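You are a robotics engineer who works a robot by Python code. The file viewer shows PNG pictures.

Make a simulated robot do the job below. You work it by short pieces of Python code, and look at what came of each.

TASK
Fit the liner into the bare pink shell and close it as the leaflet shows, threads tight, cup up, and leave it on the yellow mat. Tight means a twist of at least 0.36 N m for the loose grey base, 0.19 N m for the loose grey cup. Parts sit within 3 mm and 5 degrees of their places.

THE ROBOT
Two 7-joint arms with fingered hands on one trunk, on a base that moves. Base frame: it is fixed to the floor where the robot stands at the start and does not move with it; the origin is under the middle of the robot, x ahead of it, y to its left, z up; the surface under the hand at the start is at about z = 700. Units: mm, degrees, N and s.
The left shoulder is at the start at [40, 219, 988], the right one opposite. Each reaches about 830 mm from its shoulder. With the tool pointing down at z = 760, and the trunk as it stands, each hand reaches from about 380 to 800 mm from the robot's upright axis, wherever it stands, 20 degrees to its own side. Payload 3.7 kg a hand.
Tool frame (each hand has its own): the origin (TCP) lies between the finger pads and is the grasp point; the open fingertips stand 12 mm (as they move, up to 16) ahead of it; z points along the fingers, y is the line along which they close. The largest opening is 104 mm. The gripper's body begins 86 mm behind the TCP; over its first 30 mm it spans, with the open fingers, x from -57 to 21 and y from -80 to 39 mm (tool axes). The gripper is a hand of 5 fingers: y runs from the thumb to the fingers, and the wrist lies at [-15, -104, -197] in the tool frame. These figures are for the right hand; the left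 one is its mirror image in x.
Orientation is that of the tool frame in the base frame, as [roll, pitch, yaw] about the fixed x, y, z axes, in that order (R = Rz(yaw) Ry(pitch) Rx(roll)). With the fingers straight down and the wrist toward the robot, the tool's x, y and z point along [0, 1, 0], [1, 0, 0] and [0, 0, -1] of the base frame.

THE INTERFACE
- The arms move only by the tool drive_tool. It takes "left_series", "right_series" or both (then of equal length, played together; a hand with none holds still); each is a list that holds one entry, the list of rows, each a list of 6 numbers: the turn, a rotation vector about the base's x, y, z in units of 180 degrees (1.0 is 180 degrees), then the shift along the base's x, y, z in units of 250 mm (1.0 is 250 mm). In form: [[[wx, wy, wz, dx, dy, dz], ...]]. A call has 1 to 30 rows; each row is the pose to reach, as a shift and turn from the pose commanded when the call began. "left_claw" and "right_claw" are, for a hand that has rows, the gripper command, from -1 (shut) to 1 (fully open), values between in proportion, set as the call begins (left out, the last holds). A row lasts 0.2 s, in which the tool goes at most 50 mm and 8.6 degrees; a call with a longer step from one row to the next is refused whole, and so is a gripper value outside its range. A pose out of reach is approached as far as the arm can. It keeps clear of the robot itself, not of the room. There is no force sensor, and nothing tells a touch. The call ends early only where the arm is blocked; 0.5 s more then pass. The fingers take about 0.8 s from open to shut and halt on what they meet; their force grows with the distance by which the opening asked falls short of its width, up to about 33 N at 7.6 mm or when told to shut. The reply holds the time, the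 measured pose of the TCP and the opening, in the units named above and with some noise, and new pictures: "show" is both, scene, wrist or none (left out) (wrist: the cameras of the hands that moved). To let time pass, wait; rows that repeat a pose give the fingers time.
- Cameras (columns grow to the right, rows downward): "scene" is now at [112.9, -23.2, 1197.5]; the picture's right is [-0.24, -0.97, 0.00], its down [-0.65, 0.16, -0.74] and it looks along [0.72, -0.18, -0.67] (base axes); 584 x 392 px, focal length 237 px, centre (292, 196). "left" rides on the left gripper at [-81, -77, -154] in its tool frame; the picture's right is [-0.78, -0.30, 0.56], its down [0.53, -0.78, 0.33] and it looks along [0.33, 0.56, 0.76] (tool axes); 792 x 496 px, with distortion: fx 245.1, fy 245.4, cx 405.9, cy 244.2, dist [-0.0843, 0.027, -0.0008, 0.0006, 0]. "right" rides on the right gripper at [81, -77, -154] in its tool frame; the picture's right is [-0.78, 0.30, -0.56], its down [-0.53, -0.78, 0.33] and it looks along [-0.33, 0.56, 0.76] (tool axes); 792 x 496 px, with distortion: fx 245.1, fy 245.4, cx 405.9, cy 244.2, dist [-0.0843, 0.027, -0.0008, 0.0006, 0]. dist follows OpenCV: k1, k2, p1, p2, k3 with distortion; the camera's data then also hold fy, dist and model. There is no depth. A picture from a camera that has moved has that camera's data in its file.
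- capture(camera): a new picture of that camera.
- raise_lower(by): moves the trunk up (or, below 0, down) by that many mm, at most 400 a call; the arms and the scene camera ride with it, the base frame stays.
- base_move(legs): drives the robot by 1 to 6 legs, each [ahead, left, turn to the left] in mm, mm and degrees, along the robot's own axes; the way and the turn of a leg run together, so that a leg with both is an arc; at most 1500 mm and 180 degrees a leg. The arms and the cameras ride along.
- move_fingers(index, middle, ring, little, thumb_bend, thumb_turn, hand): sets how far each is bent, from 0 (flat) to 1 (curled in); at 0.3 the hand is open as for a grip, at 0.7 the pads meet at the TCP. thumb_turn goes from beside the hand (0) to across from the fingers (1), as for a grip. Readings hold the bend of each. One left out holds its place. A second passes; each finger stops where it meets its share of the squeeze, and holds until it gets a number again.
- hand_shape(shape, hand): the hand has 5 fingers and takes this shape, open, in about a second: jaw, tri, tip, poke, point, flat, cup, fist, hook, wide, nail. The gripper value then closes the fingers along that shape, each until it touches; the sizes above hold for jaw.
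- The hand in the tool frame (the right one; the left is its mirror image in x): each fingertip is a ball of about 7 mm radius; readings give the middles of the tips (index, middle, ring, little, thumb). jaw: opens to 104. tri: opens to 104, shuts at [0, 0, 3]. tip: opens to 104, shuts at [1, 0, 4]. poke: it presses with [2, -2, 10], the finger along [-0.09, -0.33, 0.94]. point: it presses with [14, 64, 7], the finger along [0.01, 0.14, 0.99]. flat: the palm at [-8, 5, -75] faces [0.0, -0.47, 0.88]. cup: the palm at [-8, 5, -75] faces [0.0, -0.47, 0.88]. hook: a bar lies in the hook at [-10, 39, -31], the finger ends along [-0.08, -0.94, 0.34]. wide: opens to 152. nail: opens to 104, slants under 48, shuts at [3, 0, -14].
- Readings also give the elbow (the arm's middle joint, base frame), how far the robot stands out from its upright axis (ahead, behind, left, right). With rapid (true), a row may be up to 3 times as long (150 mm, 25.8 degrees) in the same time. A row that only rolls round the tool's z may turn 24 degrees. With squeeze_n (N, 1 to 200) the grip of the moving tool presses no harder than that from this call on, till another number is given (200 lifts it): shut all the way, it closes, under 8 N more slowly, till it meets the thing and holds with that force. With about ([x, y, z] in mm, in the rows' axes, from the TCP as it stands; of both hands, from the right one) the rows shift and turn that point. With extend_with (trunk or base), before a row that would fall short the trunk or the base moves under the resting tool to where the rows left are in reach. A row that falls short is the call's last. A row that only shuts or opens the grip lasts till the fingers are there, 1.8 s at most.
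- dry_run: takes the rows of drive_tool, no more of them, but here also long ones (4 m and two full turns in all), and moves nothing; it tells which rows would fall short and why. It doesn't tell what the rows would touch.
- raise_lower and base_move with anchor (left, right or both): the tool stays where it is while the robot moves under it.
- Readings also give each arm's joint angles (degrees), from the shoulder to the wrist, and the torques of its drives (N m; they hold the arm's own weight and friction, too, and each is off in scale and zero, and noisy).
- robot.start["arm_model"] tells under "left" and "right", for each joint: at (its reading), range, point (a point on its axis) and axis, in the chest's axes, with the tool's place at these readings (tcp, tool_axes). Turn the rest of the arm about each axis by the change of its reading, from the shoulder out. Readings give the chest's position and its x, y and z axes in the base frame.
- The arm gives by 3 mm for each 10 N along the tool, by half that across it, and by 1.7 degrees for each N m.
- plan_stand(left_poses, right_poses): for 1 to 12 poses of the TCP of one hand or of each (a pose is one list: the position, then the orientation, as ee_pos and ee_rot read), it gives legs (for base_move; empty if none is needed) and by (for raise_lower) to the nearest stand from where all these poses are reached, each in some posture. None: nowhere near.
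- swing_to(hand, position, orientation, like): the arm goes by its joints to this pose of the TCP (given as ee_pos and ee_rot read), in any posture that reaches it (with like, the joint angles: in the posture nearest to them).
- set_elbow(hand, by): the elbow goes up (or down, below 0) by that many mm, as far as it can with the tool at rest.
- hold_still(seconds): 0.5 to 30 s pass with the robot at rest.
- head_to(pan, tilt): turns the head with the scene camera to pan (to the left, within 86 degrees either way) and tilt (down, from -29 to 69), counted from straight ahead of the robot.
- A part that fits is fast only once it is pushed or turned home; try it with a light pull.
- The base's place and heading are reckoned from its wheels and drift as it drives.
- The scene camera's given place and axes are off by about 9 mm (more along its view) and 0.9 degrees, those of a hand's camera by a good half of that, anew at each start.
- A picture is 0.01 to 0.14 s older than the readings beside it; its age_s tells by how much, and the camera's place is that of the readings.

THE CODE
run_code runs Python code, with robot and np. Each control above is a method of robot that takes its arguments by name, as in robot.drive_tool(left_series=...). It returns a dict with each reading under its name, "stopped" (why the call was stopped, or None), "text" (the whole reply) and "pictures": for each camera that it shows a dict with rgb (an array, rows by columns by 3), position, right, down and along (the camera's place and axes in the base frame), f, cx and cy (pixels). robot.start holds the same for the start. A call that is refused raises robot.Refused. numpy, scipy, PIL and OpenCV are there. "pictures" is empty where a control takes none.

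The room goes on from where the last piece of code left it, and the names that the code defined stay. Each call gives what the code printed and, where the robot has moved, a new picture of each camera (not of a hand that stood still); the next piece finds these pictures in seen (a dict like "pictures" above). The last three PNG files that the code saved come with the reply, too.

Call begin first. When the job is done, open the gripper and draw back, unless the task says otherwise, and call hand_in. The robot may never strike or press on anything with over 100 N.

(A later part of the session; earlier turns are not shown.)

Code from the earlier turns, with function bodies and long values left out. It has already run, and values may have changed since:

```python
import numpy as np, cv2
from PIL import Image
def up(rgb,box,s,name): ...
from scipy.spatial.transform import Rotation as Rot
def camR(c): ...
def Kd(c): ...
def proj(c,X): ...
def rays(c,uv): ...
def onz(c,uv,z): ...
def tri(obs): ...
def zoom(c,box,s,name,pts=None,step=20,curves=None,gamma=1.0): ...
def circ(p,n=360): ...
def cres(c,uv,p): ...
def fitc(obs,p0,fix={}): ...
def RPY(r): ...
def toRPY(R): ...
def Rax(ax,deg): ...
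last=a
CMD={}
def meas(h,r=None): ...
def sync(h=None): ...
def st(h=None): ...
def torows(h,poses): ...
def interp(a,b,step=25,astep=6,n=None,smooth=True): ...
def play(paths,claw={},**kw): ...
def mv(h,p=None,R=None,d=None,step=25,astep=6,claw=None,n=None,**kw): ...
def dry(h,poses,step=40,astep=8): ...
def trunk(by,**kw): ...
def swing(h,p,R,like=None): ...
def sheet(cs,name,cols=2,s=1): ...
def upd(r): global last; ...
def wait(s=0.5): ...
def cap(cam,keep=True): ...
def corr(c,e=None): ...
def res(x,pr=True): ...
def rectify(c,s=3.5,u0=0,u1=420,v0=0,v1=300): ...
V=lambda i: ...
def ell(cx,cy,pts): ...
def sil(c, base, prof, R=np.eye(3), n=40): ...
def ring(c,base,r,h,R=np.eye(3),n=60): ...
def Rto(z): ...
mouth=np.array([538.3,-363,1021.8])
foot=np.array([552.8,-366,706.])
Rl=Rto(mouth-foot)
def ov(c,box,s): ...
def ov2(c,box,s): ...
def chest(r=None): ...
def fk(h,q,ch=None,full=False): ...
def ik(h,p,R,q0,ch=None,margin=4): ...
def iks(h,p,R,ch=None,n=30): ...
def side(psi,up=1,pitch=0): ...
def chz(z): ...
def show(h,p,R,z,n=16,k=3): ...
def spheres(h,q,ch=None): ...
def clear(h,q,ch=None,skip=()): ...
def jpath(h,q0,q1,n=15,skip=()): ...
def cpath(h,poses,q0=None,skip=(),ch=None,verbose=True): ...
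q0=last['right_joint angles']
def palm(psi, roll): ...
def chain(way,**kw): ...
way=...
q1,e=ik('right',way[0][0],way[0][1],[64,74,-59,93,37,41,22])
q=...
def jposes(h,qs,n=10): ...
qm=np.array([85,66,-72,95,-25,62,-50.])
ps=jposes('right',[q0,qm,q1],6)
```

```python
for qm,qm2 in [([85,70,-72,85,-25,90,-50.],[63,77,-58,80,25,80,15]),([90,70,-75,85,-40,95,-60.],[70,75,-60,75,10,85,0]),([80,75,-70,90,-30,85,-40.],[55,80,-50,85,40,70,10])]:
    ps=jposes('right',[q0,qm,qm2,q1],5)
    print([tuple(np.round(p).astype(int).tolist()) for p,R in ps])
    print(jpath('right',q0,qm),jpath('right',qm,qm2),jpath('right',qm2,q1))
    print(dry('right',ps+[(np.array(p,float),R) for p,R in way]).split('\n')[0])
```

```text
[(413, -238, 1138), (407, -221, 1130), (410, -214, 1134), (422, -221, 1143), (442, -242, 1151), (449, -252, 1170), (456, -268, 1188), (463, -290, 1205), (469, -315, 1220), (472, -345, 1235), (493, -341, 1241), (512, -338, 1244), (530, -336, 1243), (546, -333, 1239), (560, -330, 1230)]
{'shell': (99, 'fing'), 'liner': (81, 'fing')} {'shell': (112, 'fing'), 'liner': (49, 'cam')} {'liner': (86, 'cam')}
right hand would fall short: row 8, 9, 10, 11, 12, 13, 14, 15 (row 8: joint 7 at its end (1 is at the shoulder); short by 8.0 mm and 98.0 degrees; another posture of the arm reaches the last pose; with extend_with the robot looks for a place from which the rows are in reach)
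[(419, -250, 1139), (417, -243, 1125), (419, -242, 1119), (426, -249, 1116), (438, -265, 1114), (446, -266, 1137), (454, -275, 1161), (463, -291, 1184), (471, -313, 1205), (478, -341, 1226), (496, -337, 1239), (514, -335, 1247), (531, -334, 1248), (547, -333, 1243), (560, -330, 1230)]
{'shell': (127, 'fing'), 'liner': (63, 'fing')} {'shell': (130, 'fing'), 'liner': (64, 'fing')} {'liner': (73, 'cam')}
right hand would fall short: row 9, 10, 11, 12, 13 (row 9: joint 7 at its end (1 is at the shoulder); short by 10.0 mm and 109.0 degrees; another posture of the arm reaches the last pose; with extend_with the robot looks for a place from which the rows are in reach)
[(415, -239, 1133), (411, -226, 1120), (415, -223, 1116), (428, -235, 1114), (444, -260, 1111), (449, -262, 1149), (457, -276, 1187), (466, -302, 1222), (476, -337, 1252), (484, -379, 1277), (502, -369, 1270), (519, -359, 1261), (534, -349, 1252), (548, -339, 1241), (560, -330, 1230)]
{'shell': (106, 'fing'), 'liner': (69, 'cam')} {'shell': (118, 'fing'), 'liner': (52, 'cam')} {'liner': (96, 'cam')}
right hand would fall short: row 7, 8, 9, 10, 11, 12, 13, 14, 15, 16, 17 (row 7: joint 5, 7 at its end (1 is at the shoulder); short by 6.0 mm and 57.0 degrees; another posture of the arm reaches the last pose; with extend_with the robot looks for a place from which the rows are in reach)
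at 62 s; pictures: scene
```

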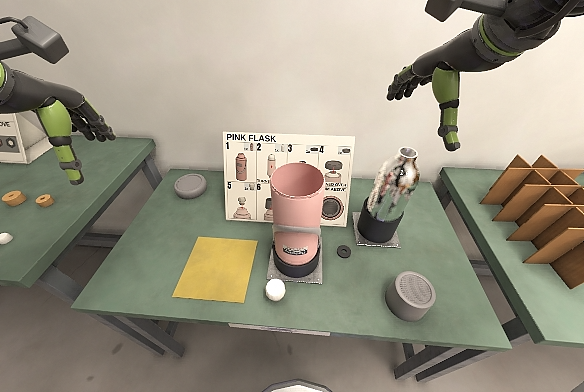

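```python
def torows(h,poses):
    p0,R0_=CMD[h]; out=[]; prev=np.zeros(3)
    for p,R in poses:
        v=Rot.from_matrix(R@R0_.T).as_rotvec()/np.pi; n=np.linalg.norm(v)
        if n>1e-6:
            v2=v-2*v/n
            if np.linalg.norm(v2-prev)<np.linalg.norm(v-prev): v=v2
        prev=v; out.append(list(map(float,np.r_[v,(np.array(p)-p0)/250])))
    return out
def play(paths,claw={},**kw):
    n=max(len(v) for v in paths.values())
    paths={h:list(v)+[v[-1]]*(n-len(v)) for h,v in paths.items()}
    i=0
    while i<n:
        k=min(30,n-i)
        for h,v in paths.items():
            for j in range(k):
                if Rot.from_matrix(v[i+j][1]@CMD[h][1].T).magnitude()>np.radians(150): k=j;break
        args=dict(kw)
        for h,v in paths.items():
            args[h+'_series']=[torows(h,v[i:i+k])]
            if i==0 and claw.get(h) is not None: args[h+'_claw']=float(claw[h])
        r=upd(robot.drive_tool(**args))
        if r.get('stopped'):
            for h in paths: sync(h)
            return r
        for h,v in paths.items(): CMD[h]=(np.array(v[i+k-1][0],float),v[i+k-1][1])
        i+=k
    return r
def dry(h,poses): return robot.dry_run(**{h+'_series':[torows(h,poses)]})['text'].split('\n')[0]
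qm,qm2=[85,70,-72,85,-25,80,-50.],[63,77,-58,85,25,65,10]
ps=[(p+np.array([0,0,40*min(1,(i+1)/3)*(1 if i<10 else (14-i)/5)]),R) for i,(p,R) in enumerate(jposes('right',[q0,qm,qm2,q1],5))]
print([round(np.linalg.norm(r_[:3])*180) for r_ in torows('right',ps)])
print(dry('right',ps+[(np.array(p,float),R) for p,R in way]))
full=chain([CMD['right']]+ps)
cpath('right',full)
```

```text
[29, 59, 89, 119, 149, 167, 185, 202, 217, 231, 237, 242, 247, 252, 258]
every row is in reach
right end q [ 97.  79. -99.  93.  52.  44.  12.] margin (25, 6) ikerr 0.0 {'liner': (80, 'cam')}
at 62 s; pictures: scene
```

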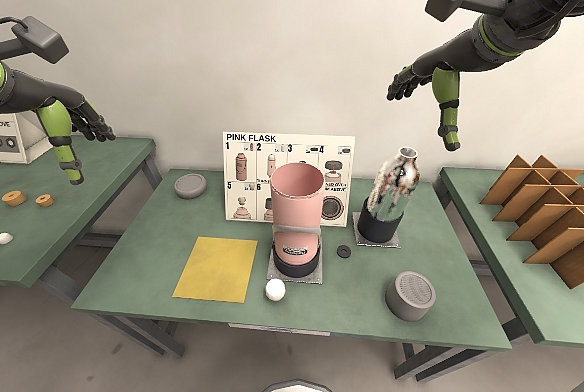

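```python
r=play({'right':full}); st('right')
print(dry('right',[(np.array(p,float),R) for p,R in way[1:]]))
cpath('right',chain(way))
```

```text
right pos [ 558.1 -331.5 1231.4] rpy [ 89.9  30.1 115.5] w 151.5 err [-1.9 -1.5  1.4] [-0.05 -0.12  0.55] 
   q [92.3, 79.5, -93.4, 93.9, 50.5, 44.4, 12.5] tq [9.5, -0.34, 5.82, 0.3, 0.61, 0.58, -0.04] bend [0.14, 0.16, 0.13, 0.0, 0.0, 1.0] elbow [115.6, -527.3, 1156.3]
every row is in reach
right end q [  61.   77. -122.  119.  131.   88.   45.] margin (25, 4) ikerr 0.0 {'liner': (55, 'thumb'), 'cup': (53, 'wrist')}
at 74 s; pictures: scene, right
```

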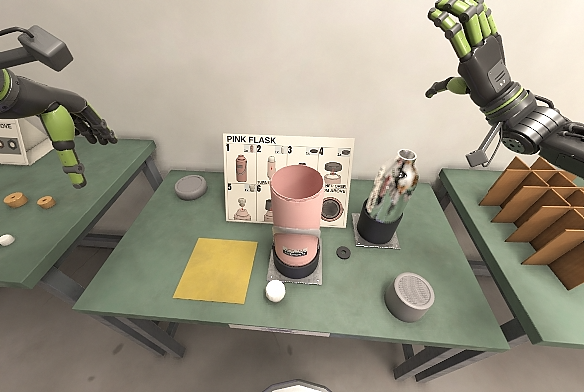

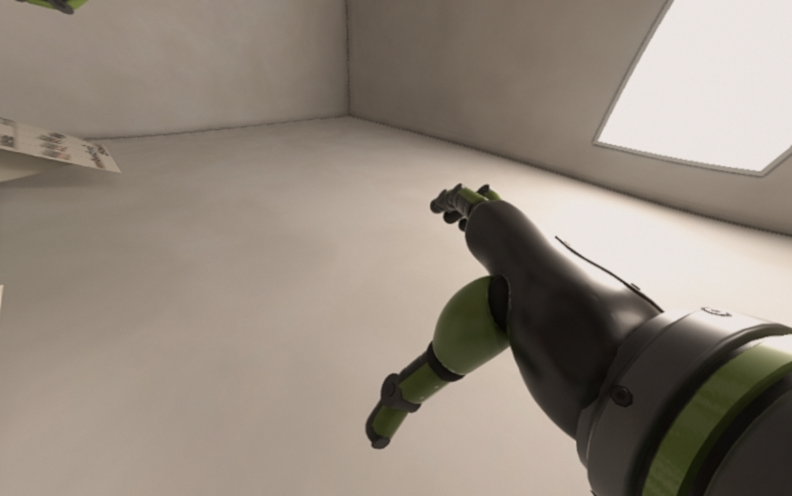

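```python
r=play({'right':chain(way[:3])}); st('right'); print(clear('right',last['right_joint angles']))
r=upd(robot.head_to(pan=-35,tilt=42))
r=mv('right',way[3][0],way[3][1],step=15); st('right'); print(clear('right',last['right_joint angles']))
wait(); c1=cap('right'); c2=cap('scene'); c3=cap('left')
zoom(c2,(170,90,430,330),4,'a.png',step=0)
```

```text
right pos [ 436.7 -470.2 1025.2] rpy [ 90.  -50.1 104.7] w 151.5 err [-3.3 -0.2  5.2] [ 0.1   0.03 -0.3 ] 
   q [64.7, 94.1, -111.5, 114.7, 109.3, 76.8, 24.3] tq [5.07, 7.49, 4.11, 1.12, -0.31, 0.86, -0.15] bend [0.14, 0.16, 0.13, 0.0, 0.0, 1.0] elbow [29.1, -538.6, 1149.0]
{'table': (191, 'fore'), 'leaf': (292, 'thumb'), 'shell': (272, 'thumb'), 'liner': (75, 'thumb'), 'cup': (124, 'fore'), 'stopper': (430, 'fore'), 'base': (787, 'thumb')}
right pos [ 422.7 -398.3  903.2] rpy [172.4 -89.6  22.5] w 151.5 err [-2.3  1.7  3.2] [-0.15  0.37 -0.1 ] 
   q [62.7, 77.6, -124.3, 121.0, 130.8, 88.5, 44.0] tq [5.72, 6.33, 2.41, 2.12, -0.65, 0.87, -0.09] bend [0.14, 0.16, 0.13, 0.0, 0.0, 1.0] elbow [109.5, -523.8, 1105.3]
{'table': (135, 'fore'), 'leaf': (250, 'thumb'), 'shell': (193, 'thumb'), 'liner': (87, 'thumb'), 'cup': (58, 'wrist'), 'stopper': (323, 'thumb'), 'base': (707, 'thumb')}
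at 83 s; pictures: scene, right, a.png
```

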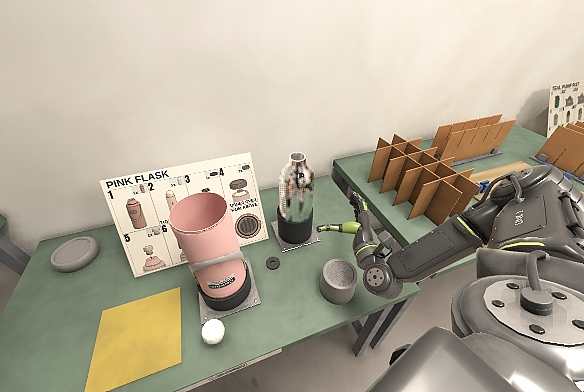

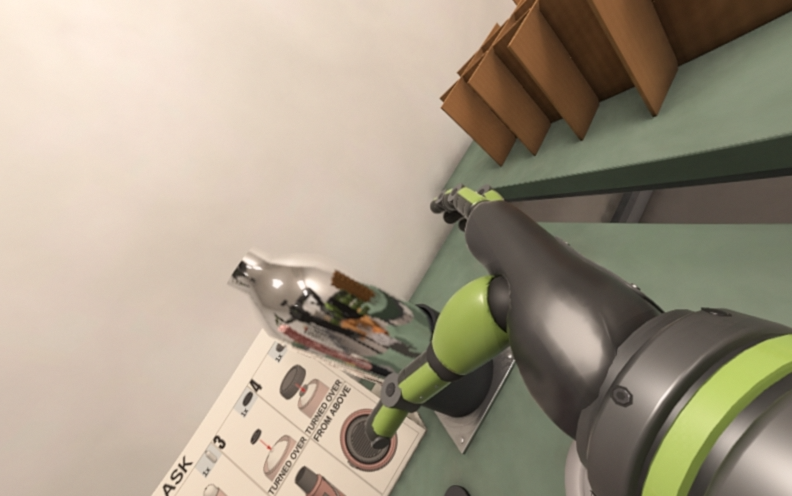

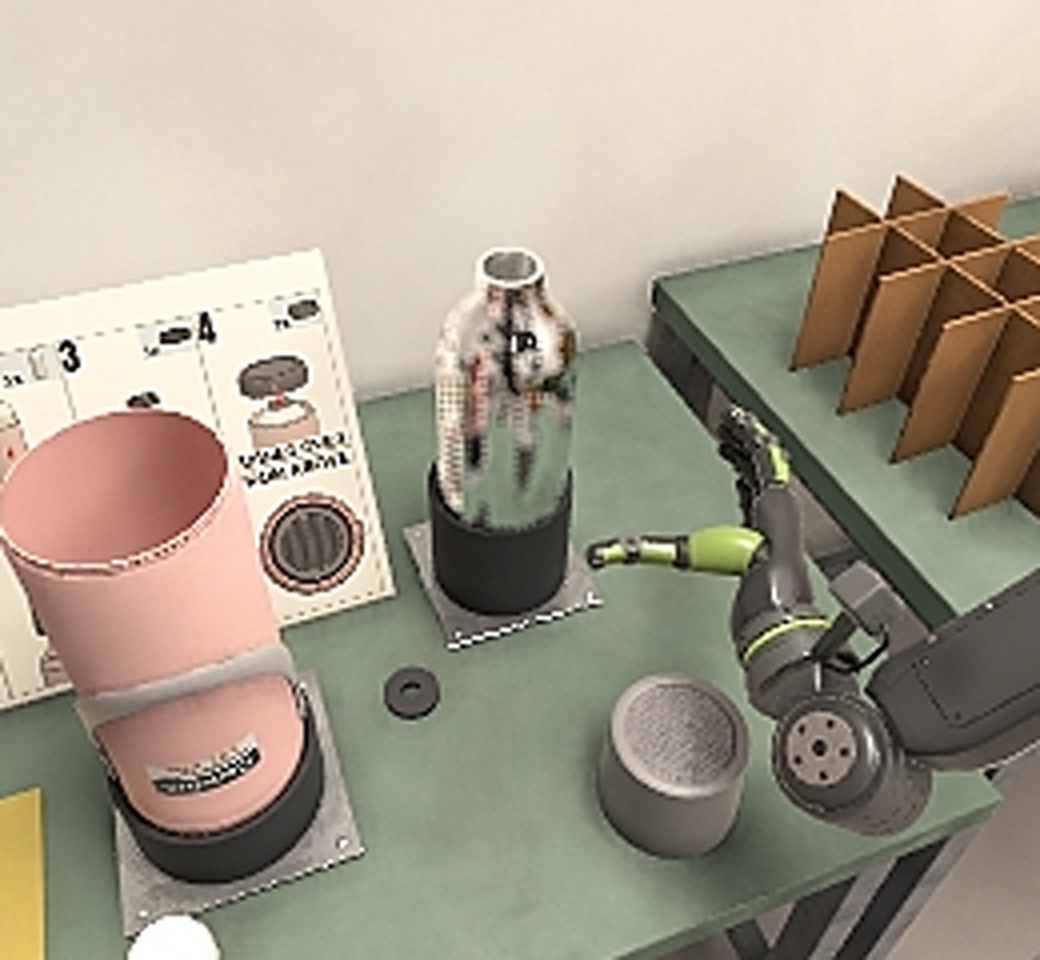

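```python
r=upd(robot.head_to(pan=-48,tilt=42))
ims=[];imr=[]
for g in (0.6,0.36):
    mv('right',claw=g,n=4); c=corr(cap('scene')); p,R=meas('right')
    tips=np.array(last['right_fingertips'])@R.T+p; print(last['right_width'],last['right_fingertips'])
    # rectify onto the tool's x=0 plane
    s=4;Y,Z=np.meshgrid(np.arange(-110,110,1/s),np.arange(40,-160,-1/s))
    X=p+Y.reshape(-1,1)*R[:,1]+Z.reshape(-1,1)*R[:,2]+3*R[:,0]
    for cc,L in ((c,ims),(corr(cap('right')),imr)):
        uv=proj(cc,X).astype(np.float32).reshape(Y.shape+(2,)); im=cv2.remap(cc['rgb'],uv[...,0],uv[...,1],cv2.INTER_CUBIC)
        for t in np.array(last['right_fingertips'])[[0,4]]: cv2.circle(im,(int((t[1]+110)*s),int((40-t[2])*s)),7*s,(255,0,0),1)
        cv2.circle(im,(110*s,40*s),int(last['right_width']/2*s),(0,0,255),1); L.append(im)
Image.fromarray(np.vstack([np.hstack(ims),np.hstack(imr)])).save('a.png')
mv('right',claw=1,n=3)
c=corr(c1); prof=[(51,-270),(51,-75),(47,-58),(36,-40),(23,-25),(23,0)]
zoom(c,(210,220,520,460),4,'b.png',curves=[sil(c,mouth,prof,Rl),ring(c,mouth,23,0,Rl,30)])
```

```text
121.1 [[6.6, 67.3, -3.3], [-11.1, 68.1, -0.9], [-26.8, 69.5, -5.0], [-43.2, 64.6, -25.1], [0.8, -67.3, -3.3]]
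98.1 [[5.7, 58.7, 2.2], [-11.0, 58.9, 3.9], [-27.2, 58.9, 0.3], [-42.7, 54.6, -18.2], [-0.5, -58.8, 1.8]]
at 90 s; pictures: scene, a.png, b.png
```

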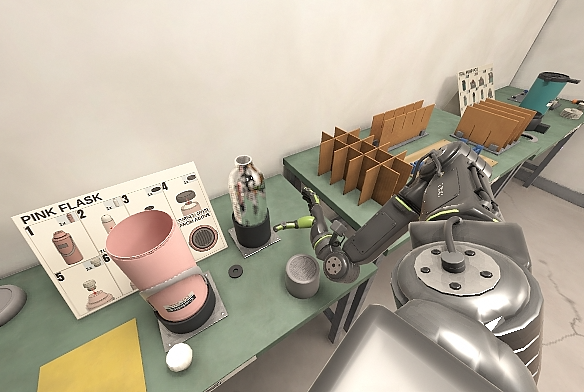

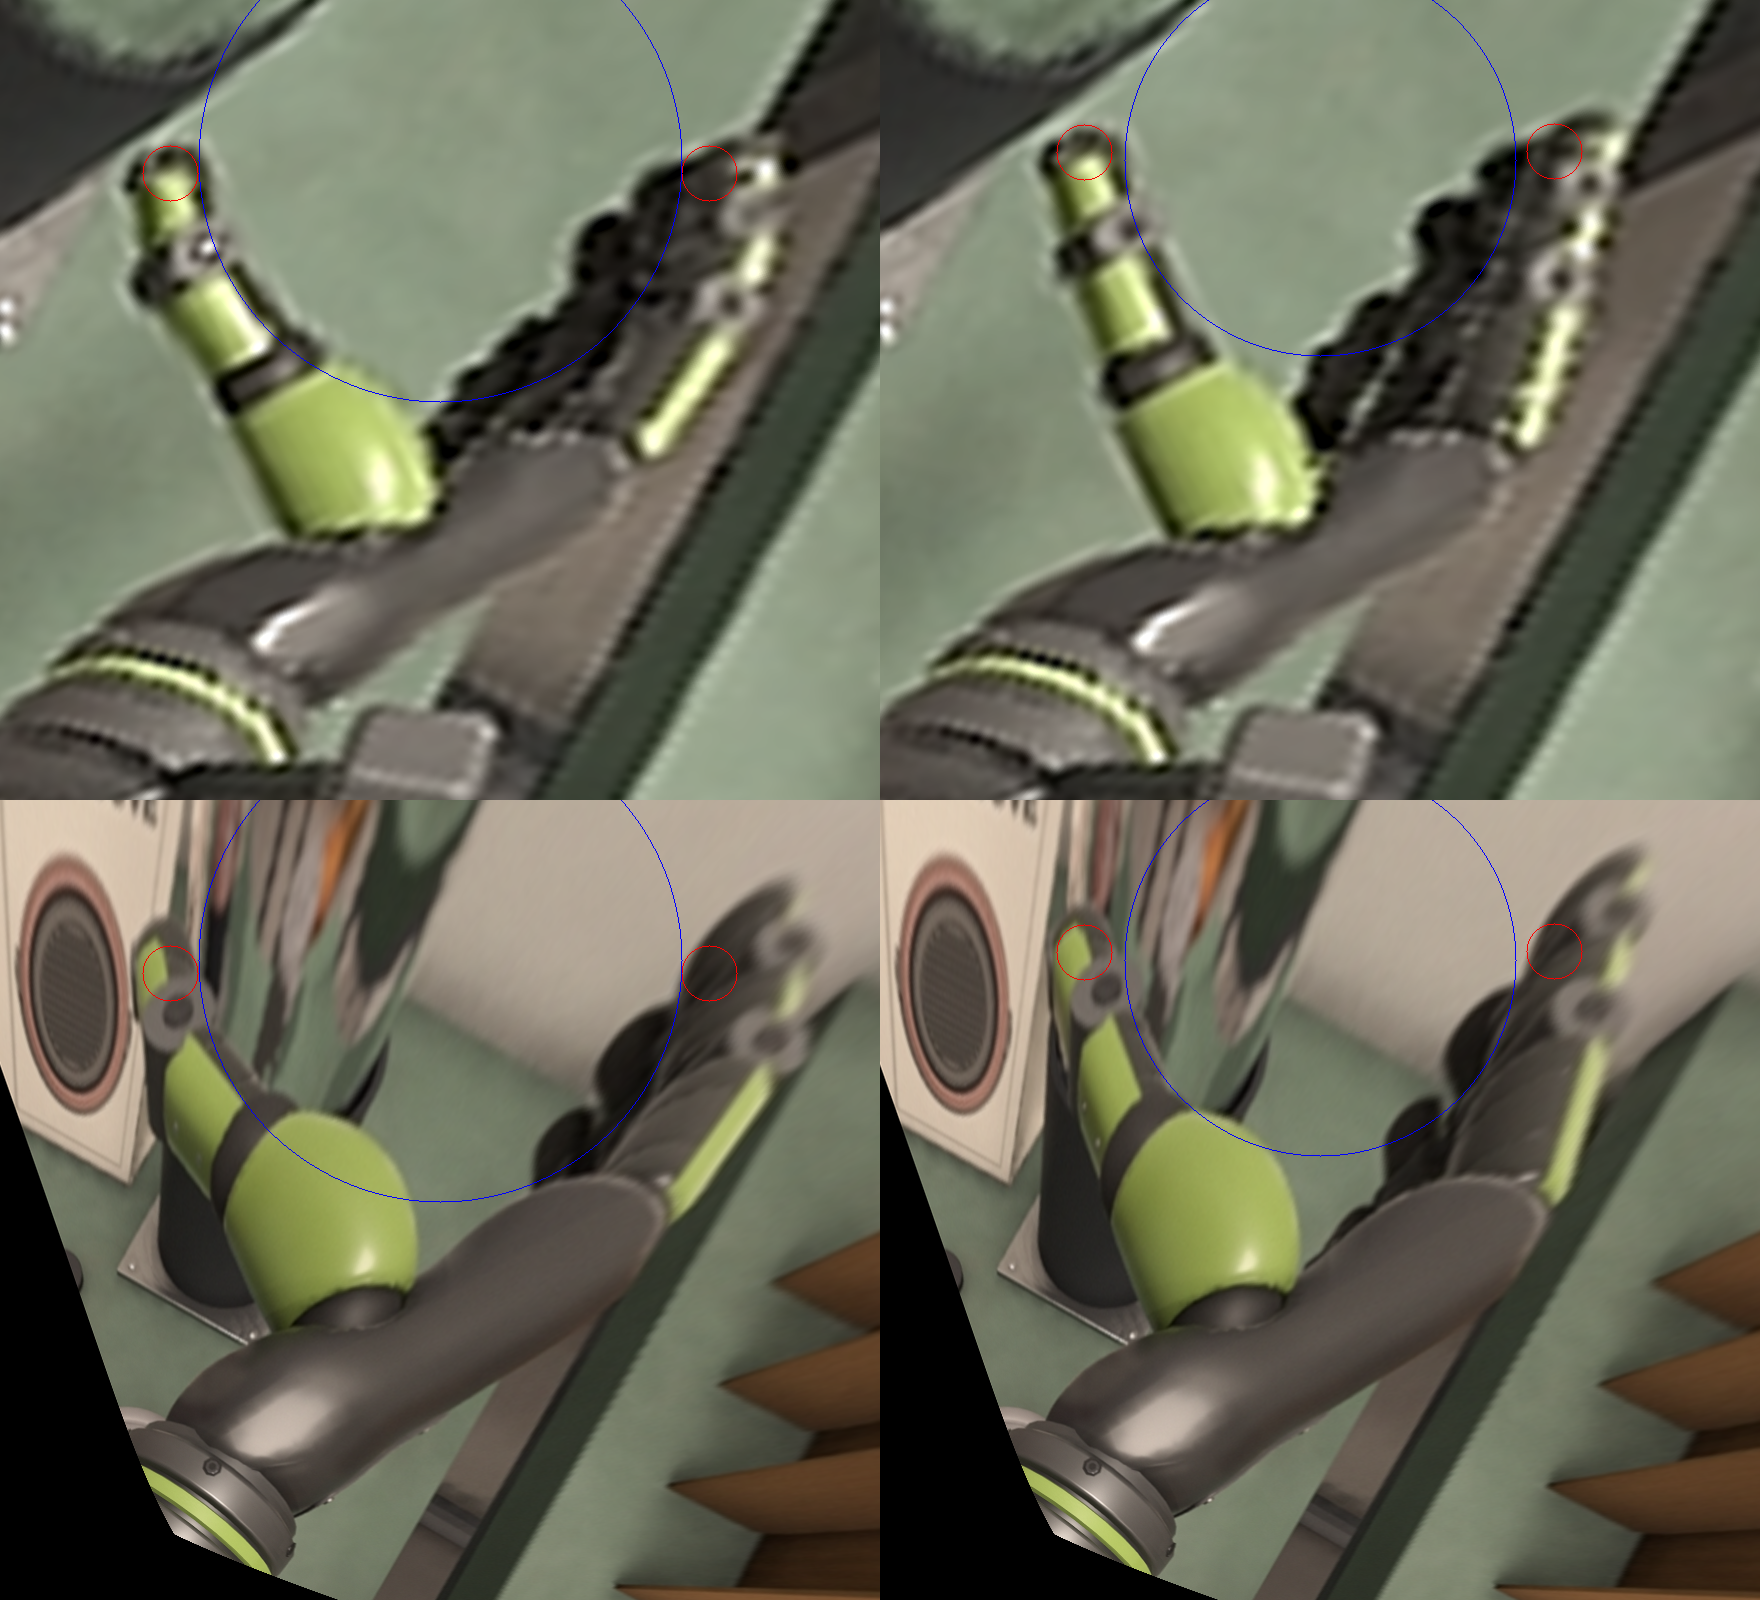

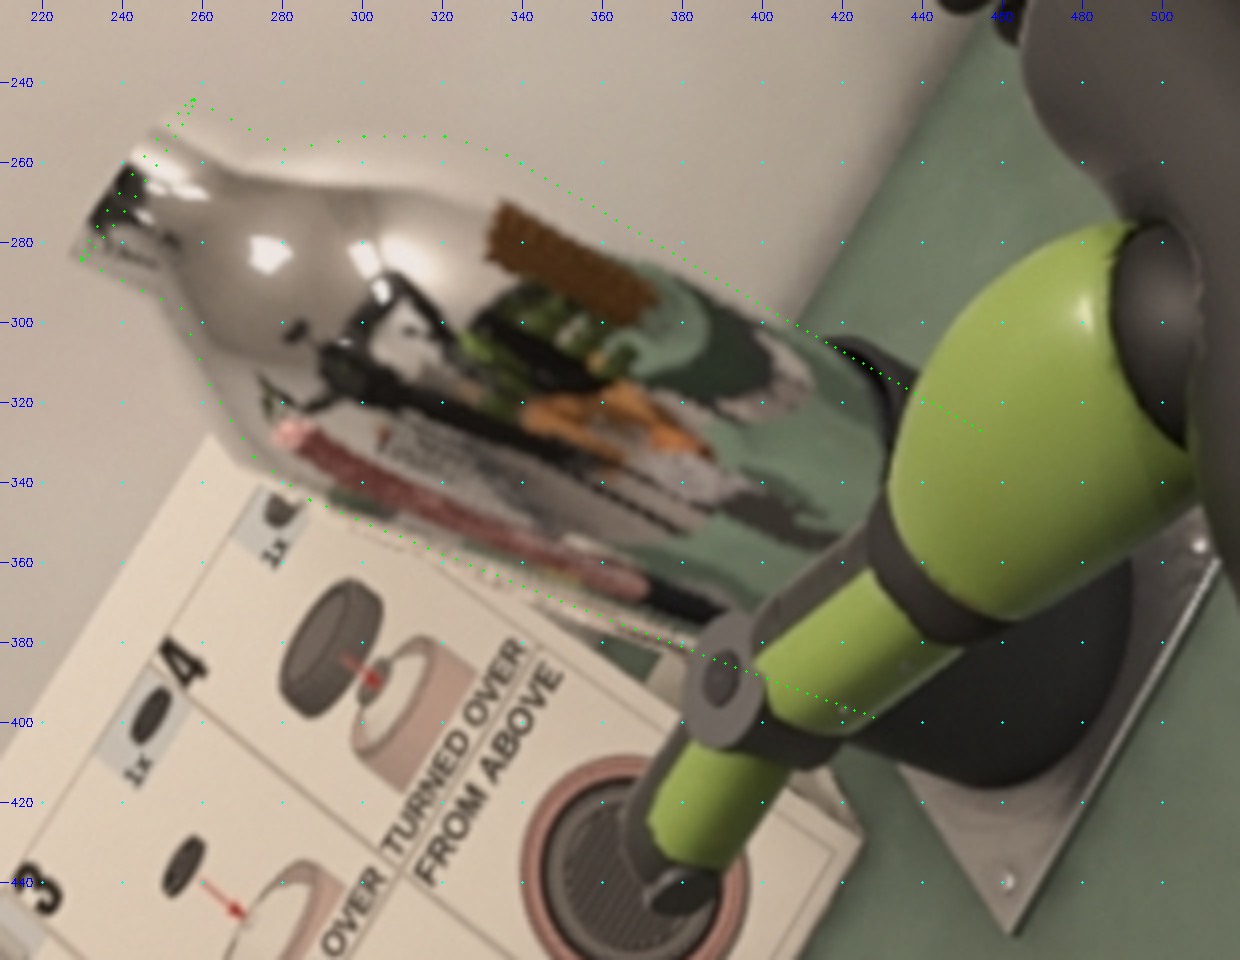

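```python
def avg(h,n=3):
    ps=[];Rs=[]
    for i in range(n):
        wait(0.5); p,R=meas(h); ps.append(p);Rs.append(R)
    return np.mean(ps,0),Rot.from_matrix(np.array(Rs)).mean().as_matrix()
def fix(h,n=2): CMD[h]=avg(h,n)
def go(h,p,R=None,tol=0.7,**kw):
    R=CMD[h][1] if R is None else R
    r=mv(h,p,R,**kw)
    if r.get('stopped'): return r
    for i in range(2):
        fix(h)
        if np.linalg.norm(CMD[h][0]-p)<tol and Rot.from_matrix(CMD[h][1]@R.T).magnitude()<np.radians(0.3): break
        r=mv(h,p,R,n=2)
    return r
def tq(h,n=4):
    T=[]
    for i in range(n): wait(0.5); T.append(last[h+'_joint torques'])
    return np.mean(T,0)
ax=(mouth-foot)/np.linalg.norm(mouth-foot)
G=foot+ax*((880-706)/ax[2]); Rg=Rl@side(15,1); print(G)
fix('right')
go('right',G-Rg[:,2]*70,Rg,step=12)
st('right'); print(clear('right',last['right_joint angles']))
go('right',G,Rg,step=8); st('right'); print(clear('right',last['right_joint angles']))
c=corr(cap('right'))
zoom(c,(100,100,560,460),2.5,'b.png',curves=[sil(c,mouth,prof,Rl),ring(c,mouth,23,0,Rl,30)])
r=upd(robot.head_to(pan=-35,tilt=42)); c=corr(cap('scene'))
zoom(c,(230,130,390,290),6,'a.png',curves=[sil(c,mouth,prof,Rl),ring(c,mouth,23,0,Rl,30)])
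```

```text
[ 544.81 -364.35  880.  ]
right pos [ 477.2 -382.4  877.1] rpy [ 25.7 -87.1 169.3] w 151.7 err [-0.06  0.08  0.03] [ 0.01 -0.22  0.  ] 
   q [59.9, 65.6, -119.9, 108.1, 134.3, 89.6, 46.8] tq [8.13, 6.64, 2.85, 2.05, -0.54, 1.03, -0.11] bend [0.14, 0.16, 0.13, 0.0, 0.0, 1.0] elbow [162.5, -500.5, 1070.5]
{'table': (95, 'fore'), 'leaf': (186, 'thumb'), 'shell': (163, 'thumb'), 'liner': (41, 'thumb'), 'cup': (11, 'fore'), 'stopper': (280, 'fore'), 'base': (656, 'thumb')}
right pos [ 544.5 -364.4  881. ] rpy [ 27.6 -87.6 167.4] w 151.7 err [-0.31 -0.05  1.  ] [ 0.02  0.29 -0.  ] 
   q [62.8, 58.2, -115.5, 99.7, 141.0, 83.6, 44.1] tq [11.07, 5.8, 3.58, 1.13, -0.61, 0.81, -0.16] bend [0.14, 0.16, 0.13, 0.0, 0.0, 1.0] elbow [199.2, -479.2, 1066.0]
{'table': (104, 'fore'), 'leaf': (127, 'thumb'), 'shell': (141, 'thumb'), 'liner': (-22, 'palm'), 'cup': (20, 'fore'), 'stopper': (251, 'fore'), 'base': (607, 'thumb')}
at 104 s; pictures: scene, right, b.png, a.png
```

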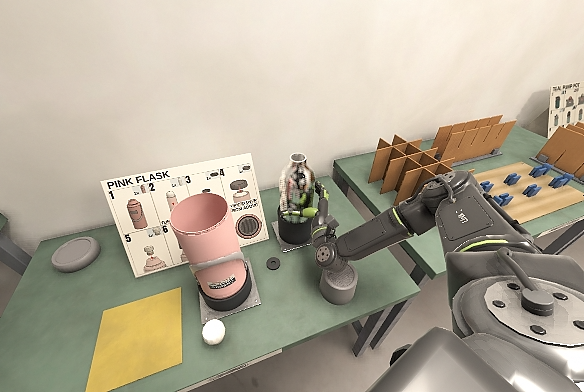

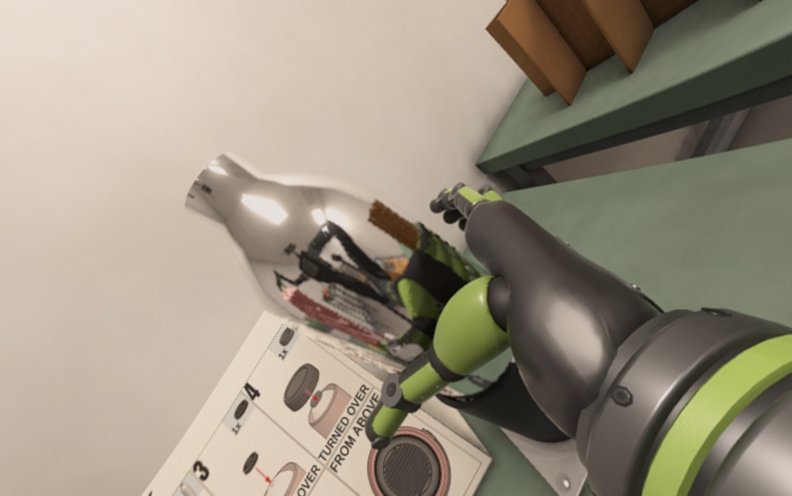

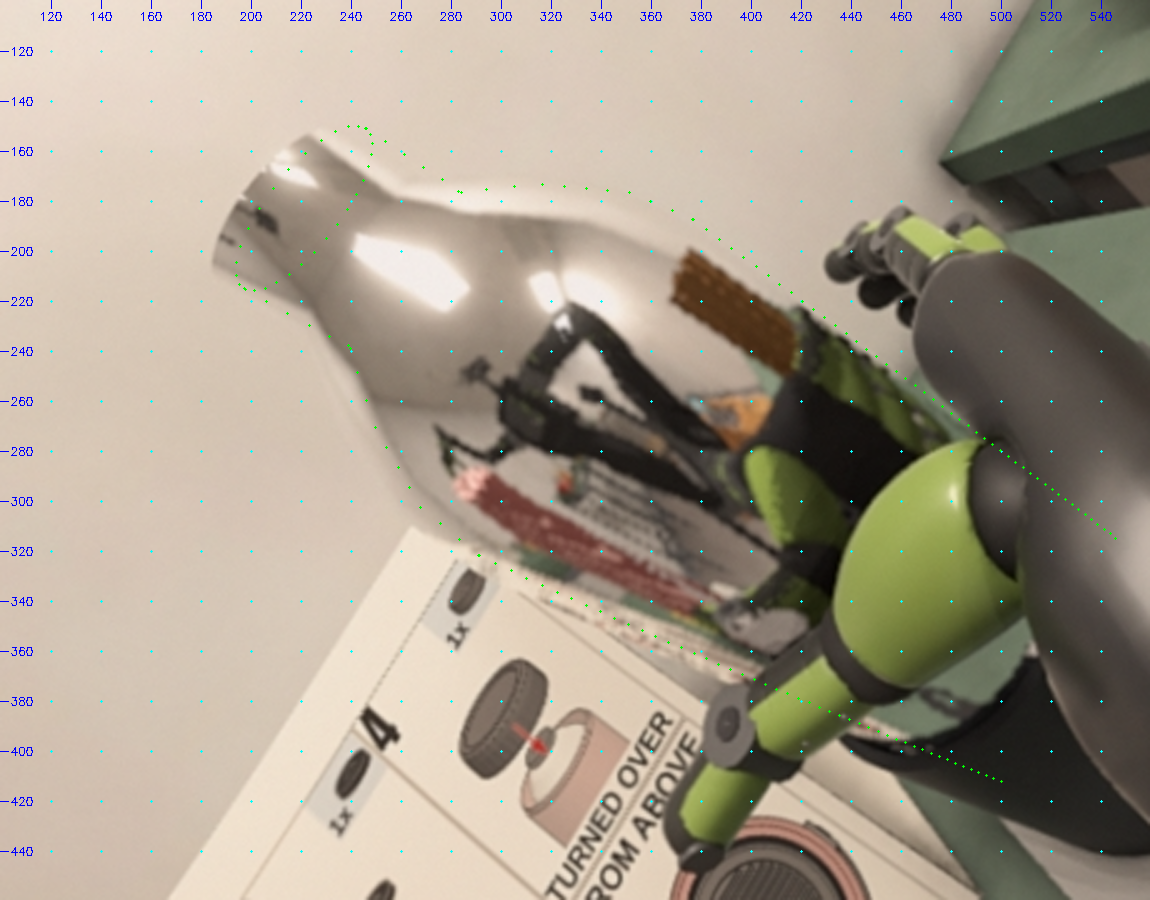

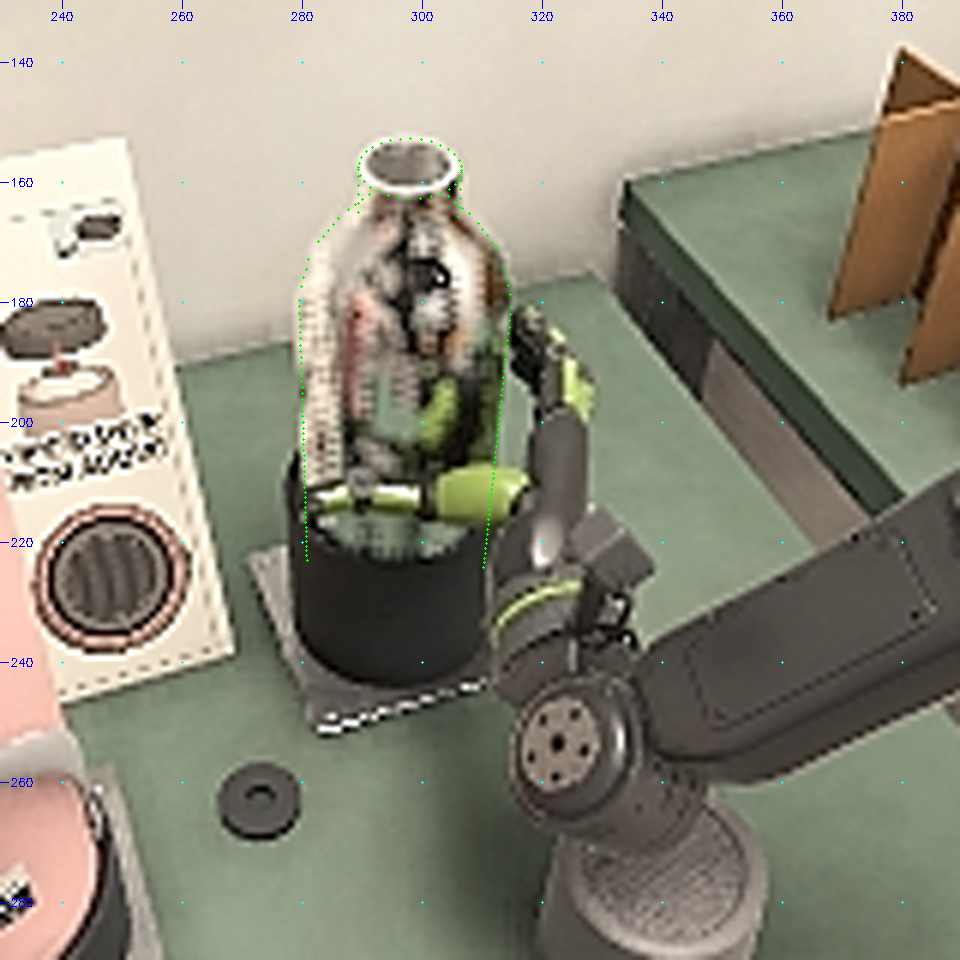

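```python
T_empty=tq('right'); q_empty=last['right_joint angles']
mv('right',claw=0.6,n=3); print(last['right_width'],last['right_fingertips'])
mv('right',claw=-1,n=8,squeeze_n=7); print(last['right_width'],last['right_fingertips'],last['right_bend'])
mv('right',claw=-1,n=5,squeeze_n=26); print(last['right_width'],last['right_fingertips'],last['right_bend']); print(last['text'][:300])
st('right')
c=corr(cap('right'))
zoom(c,(100,100,560,460),2.5,'b.png',curves=[sil(c,mouth,prof,Rl),ring(c,mouth,23,0,Rl,30)])
c=corr(cap('scene'))
zoom(c,(230,130,390,290),6,'a.png',curves=[sil(c,mouth,prof,Rl),ring(c,mouth,23,0,Rl,30)])
```

```text
120.9 [[5.8, 67.2, -2.0], [-11.0, 67.2, -0.5], [-27.1, 68.1, -5.5], [-43.5, 65.4, -24.9], [0.4, -68.4, -3.3]]
103.0 [[5.9, 58.3, 2.7], [-11.1, 55.0, 3.4], [-27.5, 55.0, 0.1], [-43.0, 52.8, -17.5], [0.0, -60.0, 1.1]] [0.29, 0.33, 0.33, 0.35, 0.3, 0.97]
97.1 [[5.4, 57.8, 2.7], [-11.1, 55.0, 3.4], [-27.5, 55.0, 0.1], [-43.0, 57.3, -18.3], [-0.1, -55.7, 3.5]] [0.31, 0.33, 0.33, 0.31, 0.34, 0.97]
time: 110.6
left_ee_pos: [479.2, 259.0, 1131.1]
left_ee_rot: [179.7, 0.2, 90.1]
left_width: 103.7
left_shape: jaw
left_bend: [0.3, 0.3, 0.3, 0.3, 0.3, 0.97]
left_fingertips: [[-6.2, 57.7, 3.7], [11.7, 59.0, 3.0], [27.8, 59.6, 0.1], [43.2, 56.8, -19.4], [0.4, -59.1, 3.1]]
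left_joint angles: [116.6, 6
right pos [ 544.3 -364.4  881.2] rpy [ 30.5 -87.6 164.6] w 97.1 err [-0.51 -0.05  1.2 ] [-0.1   0.32  0.1 ] 
   q [62.8, 58.2, -115.6, 99.7, 141.0, 83.6, 44.1] tq [11.05, 5.29, 3.79, 1.54, -0.53, 0.57, -0.1] bend [0.31, 0.33, 0.33, 0.31, 0.34, 0.97] elbow [195.3, -479.1, 1065.6]
at 111 s; pictures: scene, right, b.png, a.png
```

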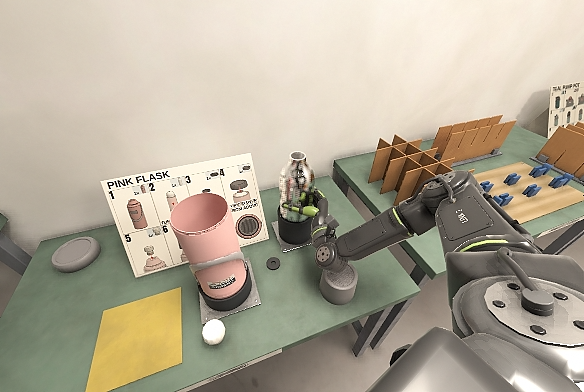

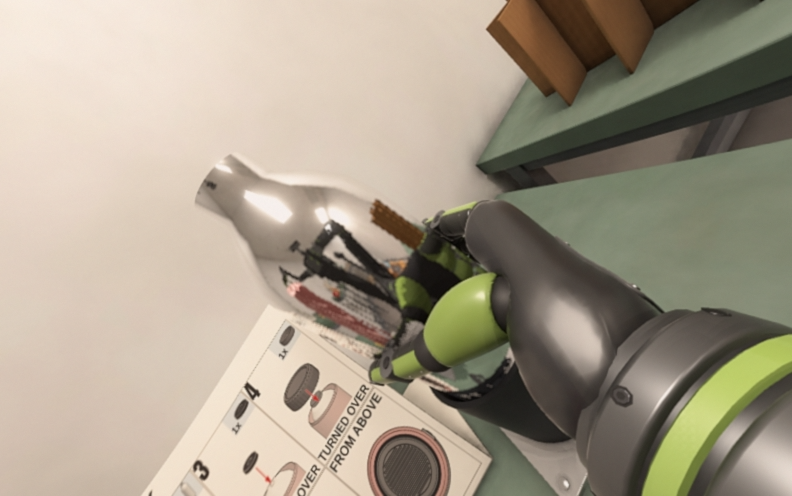

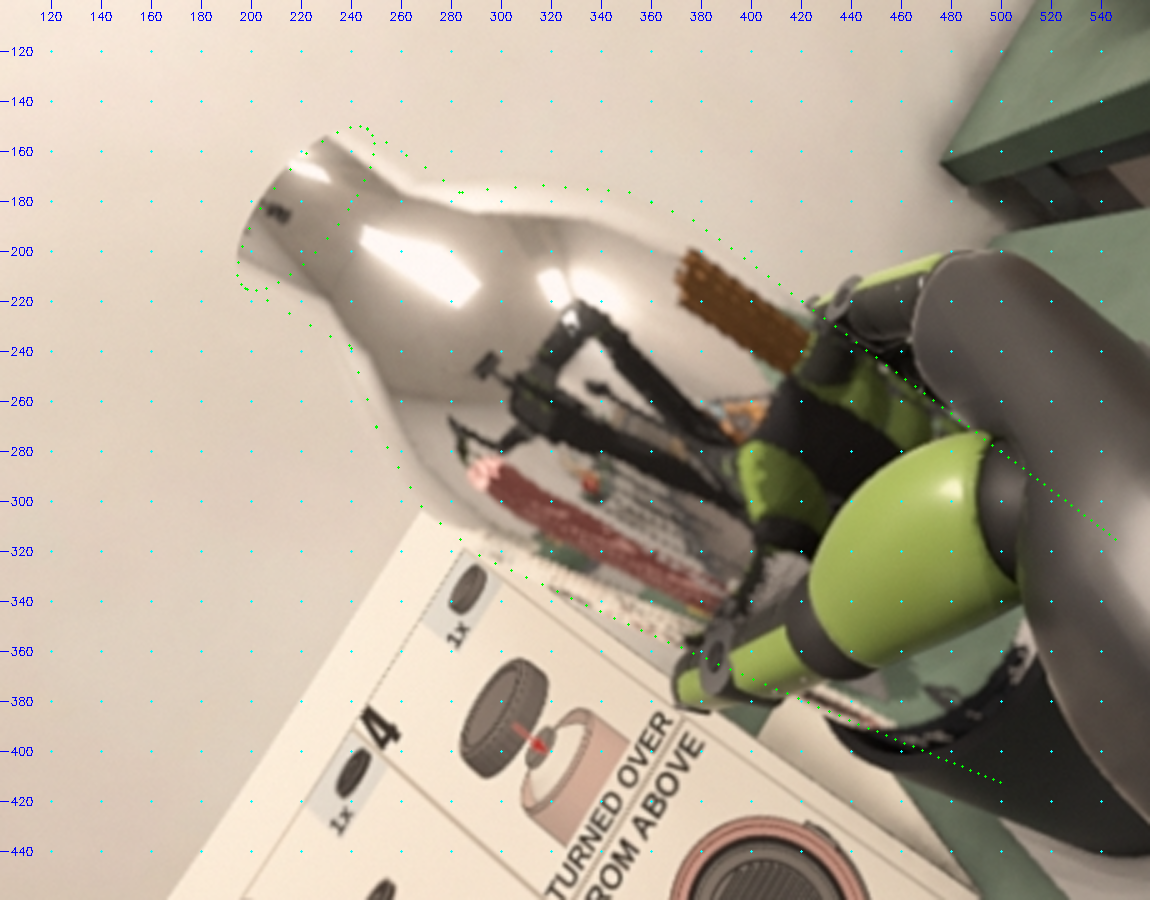

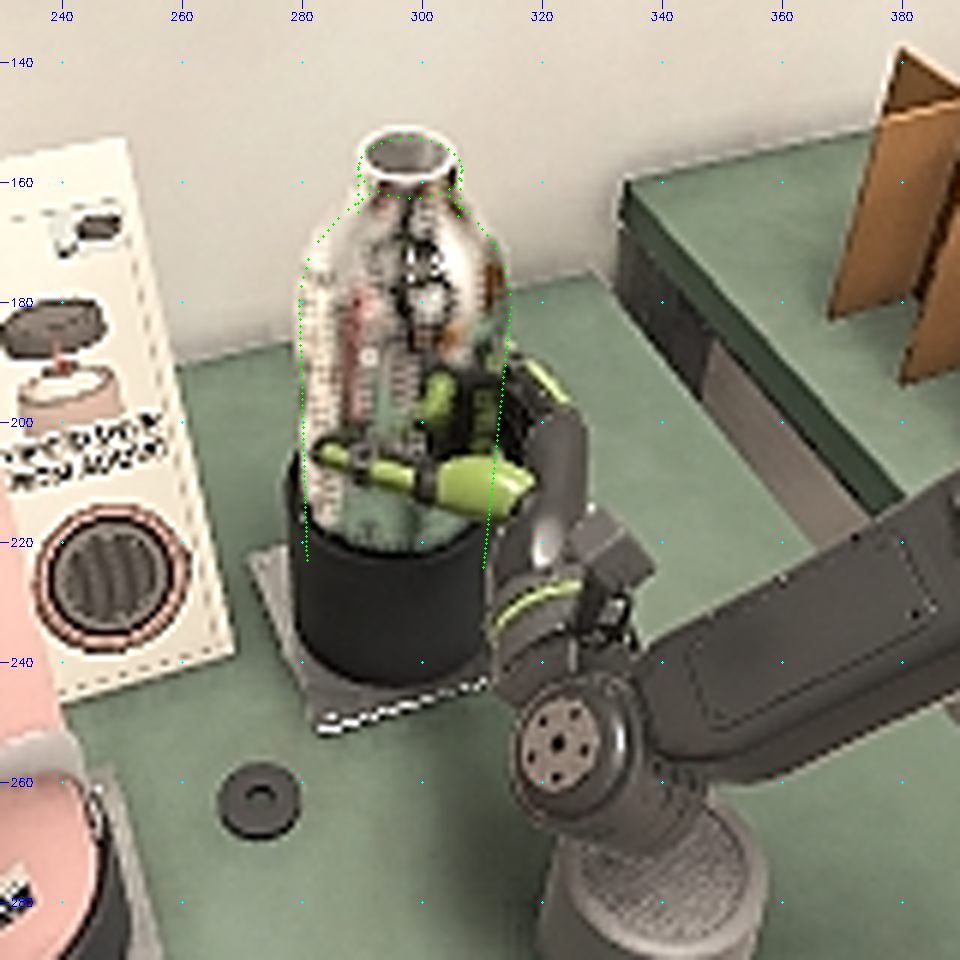

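```python
def blend(ca,cb,box,s,name):
    a_=zoom(ca,box,s,None,step=0);b_=zoom(cb,box,s,None,step=0)
    ga=a_.mean(2);gb=b_.mean(2); im=np.stack([ga,gb,gb],2).astype(np.uint8)
    Image.fromarray(np.hstack([b_,im])).save(name)
cA=cap('right')
mv('right',d=Rg[:,0]*15,step=3); T1=tq('right'); cB=cap('right'); wait(3); cC=cap('right')
print(T1-T_empty,last['right_width'],last['right_fingertips']); st('right')
def wrench_z(h,dT):
    P_,R_,pts,axs=fk(h,last[h+'_joint angles'],None,True); Jz=np.cross(axs,P_-pts)[:,2]/1000
    return Jz, (Jz@dT)/(Jz@Jz)
print(wrench_z('right',T1-T_empty))
blend(cA,cB,(170,130,520,420),2.3,'a.png');blend(cB,cC,(170,130,520,420),2.3,'b.png')
```

```text
[ 2.09  0.    1.78  0.29 -0.54  0.72  0.22] 103.7 [[6.0, 58.0, 3.4], [-11.8, 54.3, 4.1], [-27.4, 56.4, 0.2], [-43.0, 57.3, -18.3], [-1.3, -56.1, 2.5]]
right pos [ 543.8 -365.3  896. ] rpy [ 31.3 -87.4 163.8] w 103.7 err [-0.32 -1.1   1.02] [-0.19  0.13  0.1 ] 
   q [63.9, 59.9, -114.8, 102.4, 141.1, 83.4, 42.2] tq [12.81, 5.45, 4.63, 1.12, -1.1, 1.63, 0.01] bend [0.31, 0.33, 0.33, 0.31, 0.34, 0.98] elbow [193.0, -484.7, 1074.4]
(array([ 0.5 ,  0.06,  0.37,  0.01, -0.16,  0.15,  0.04]), np.float64(4.342627395782454))
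at 118 s; pictures: scene, right, a.png, b.png
```

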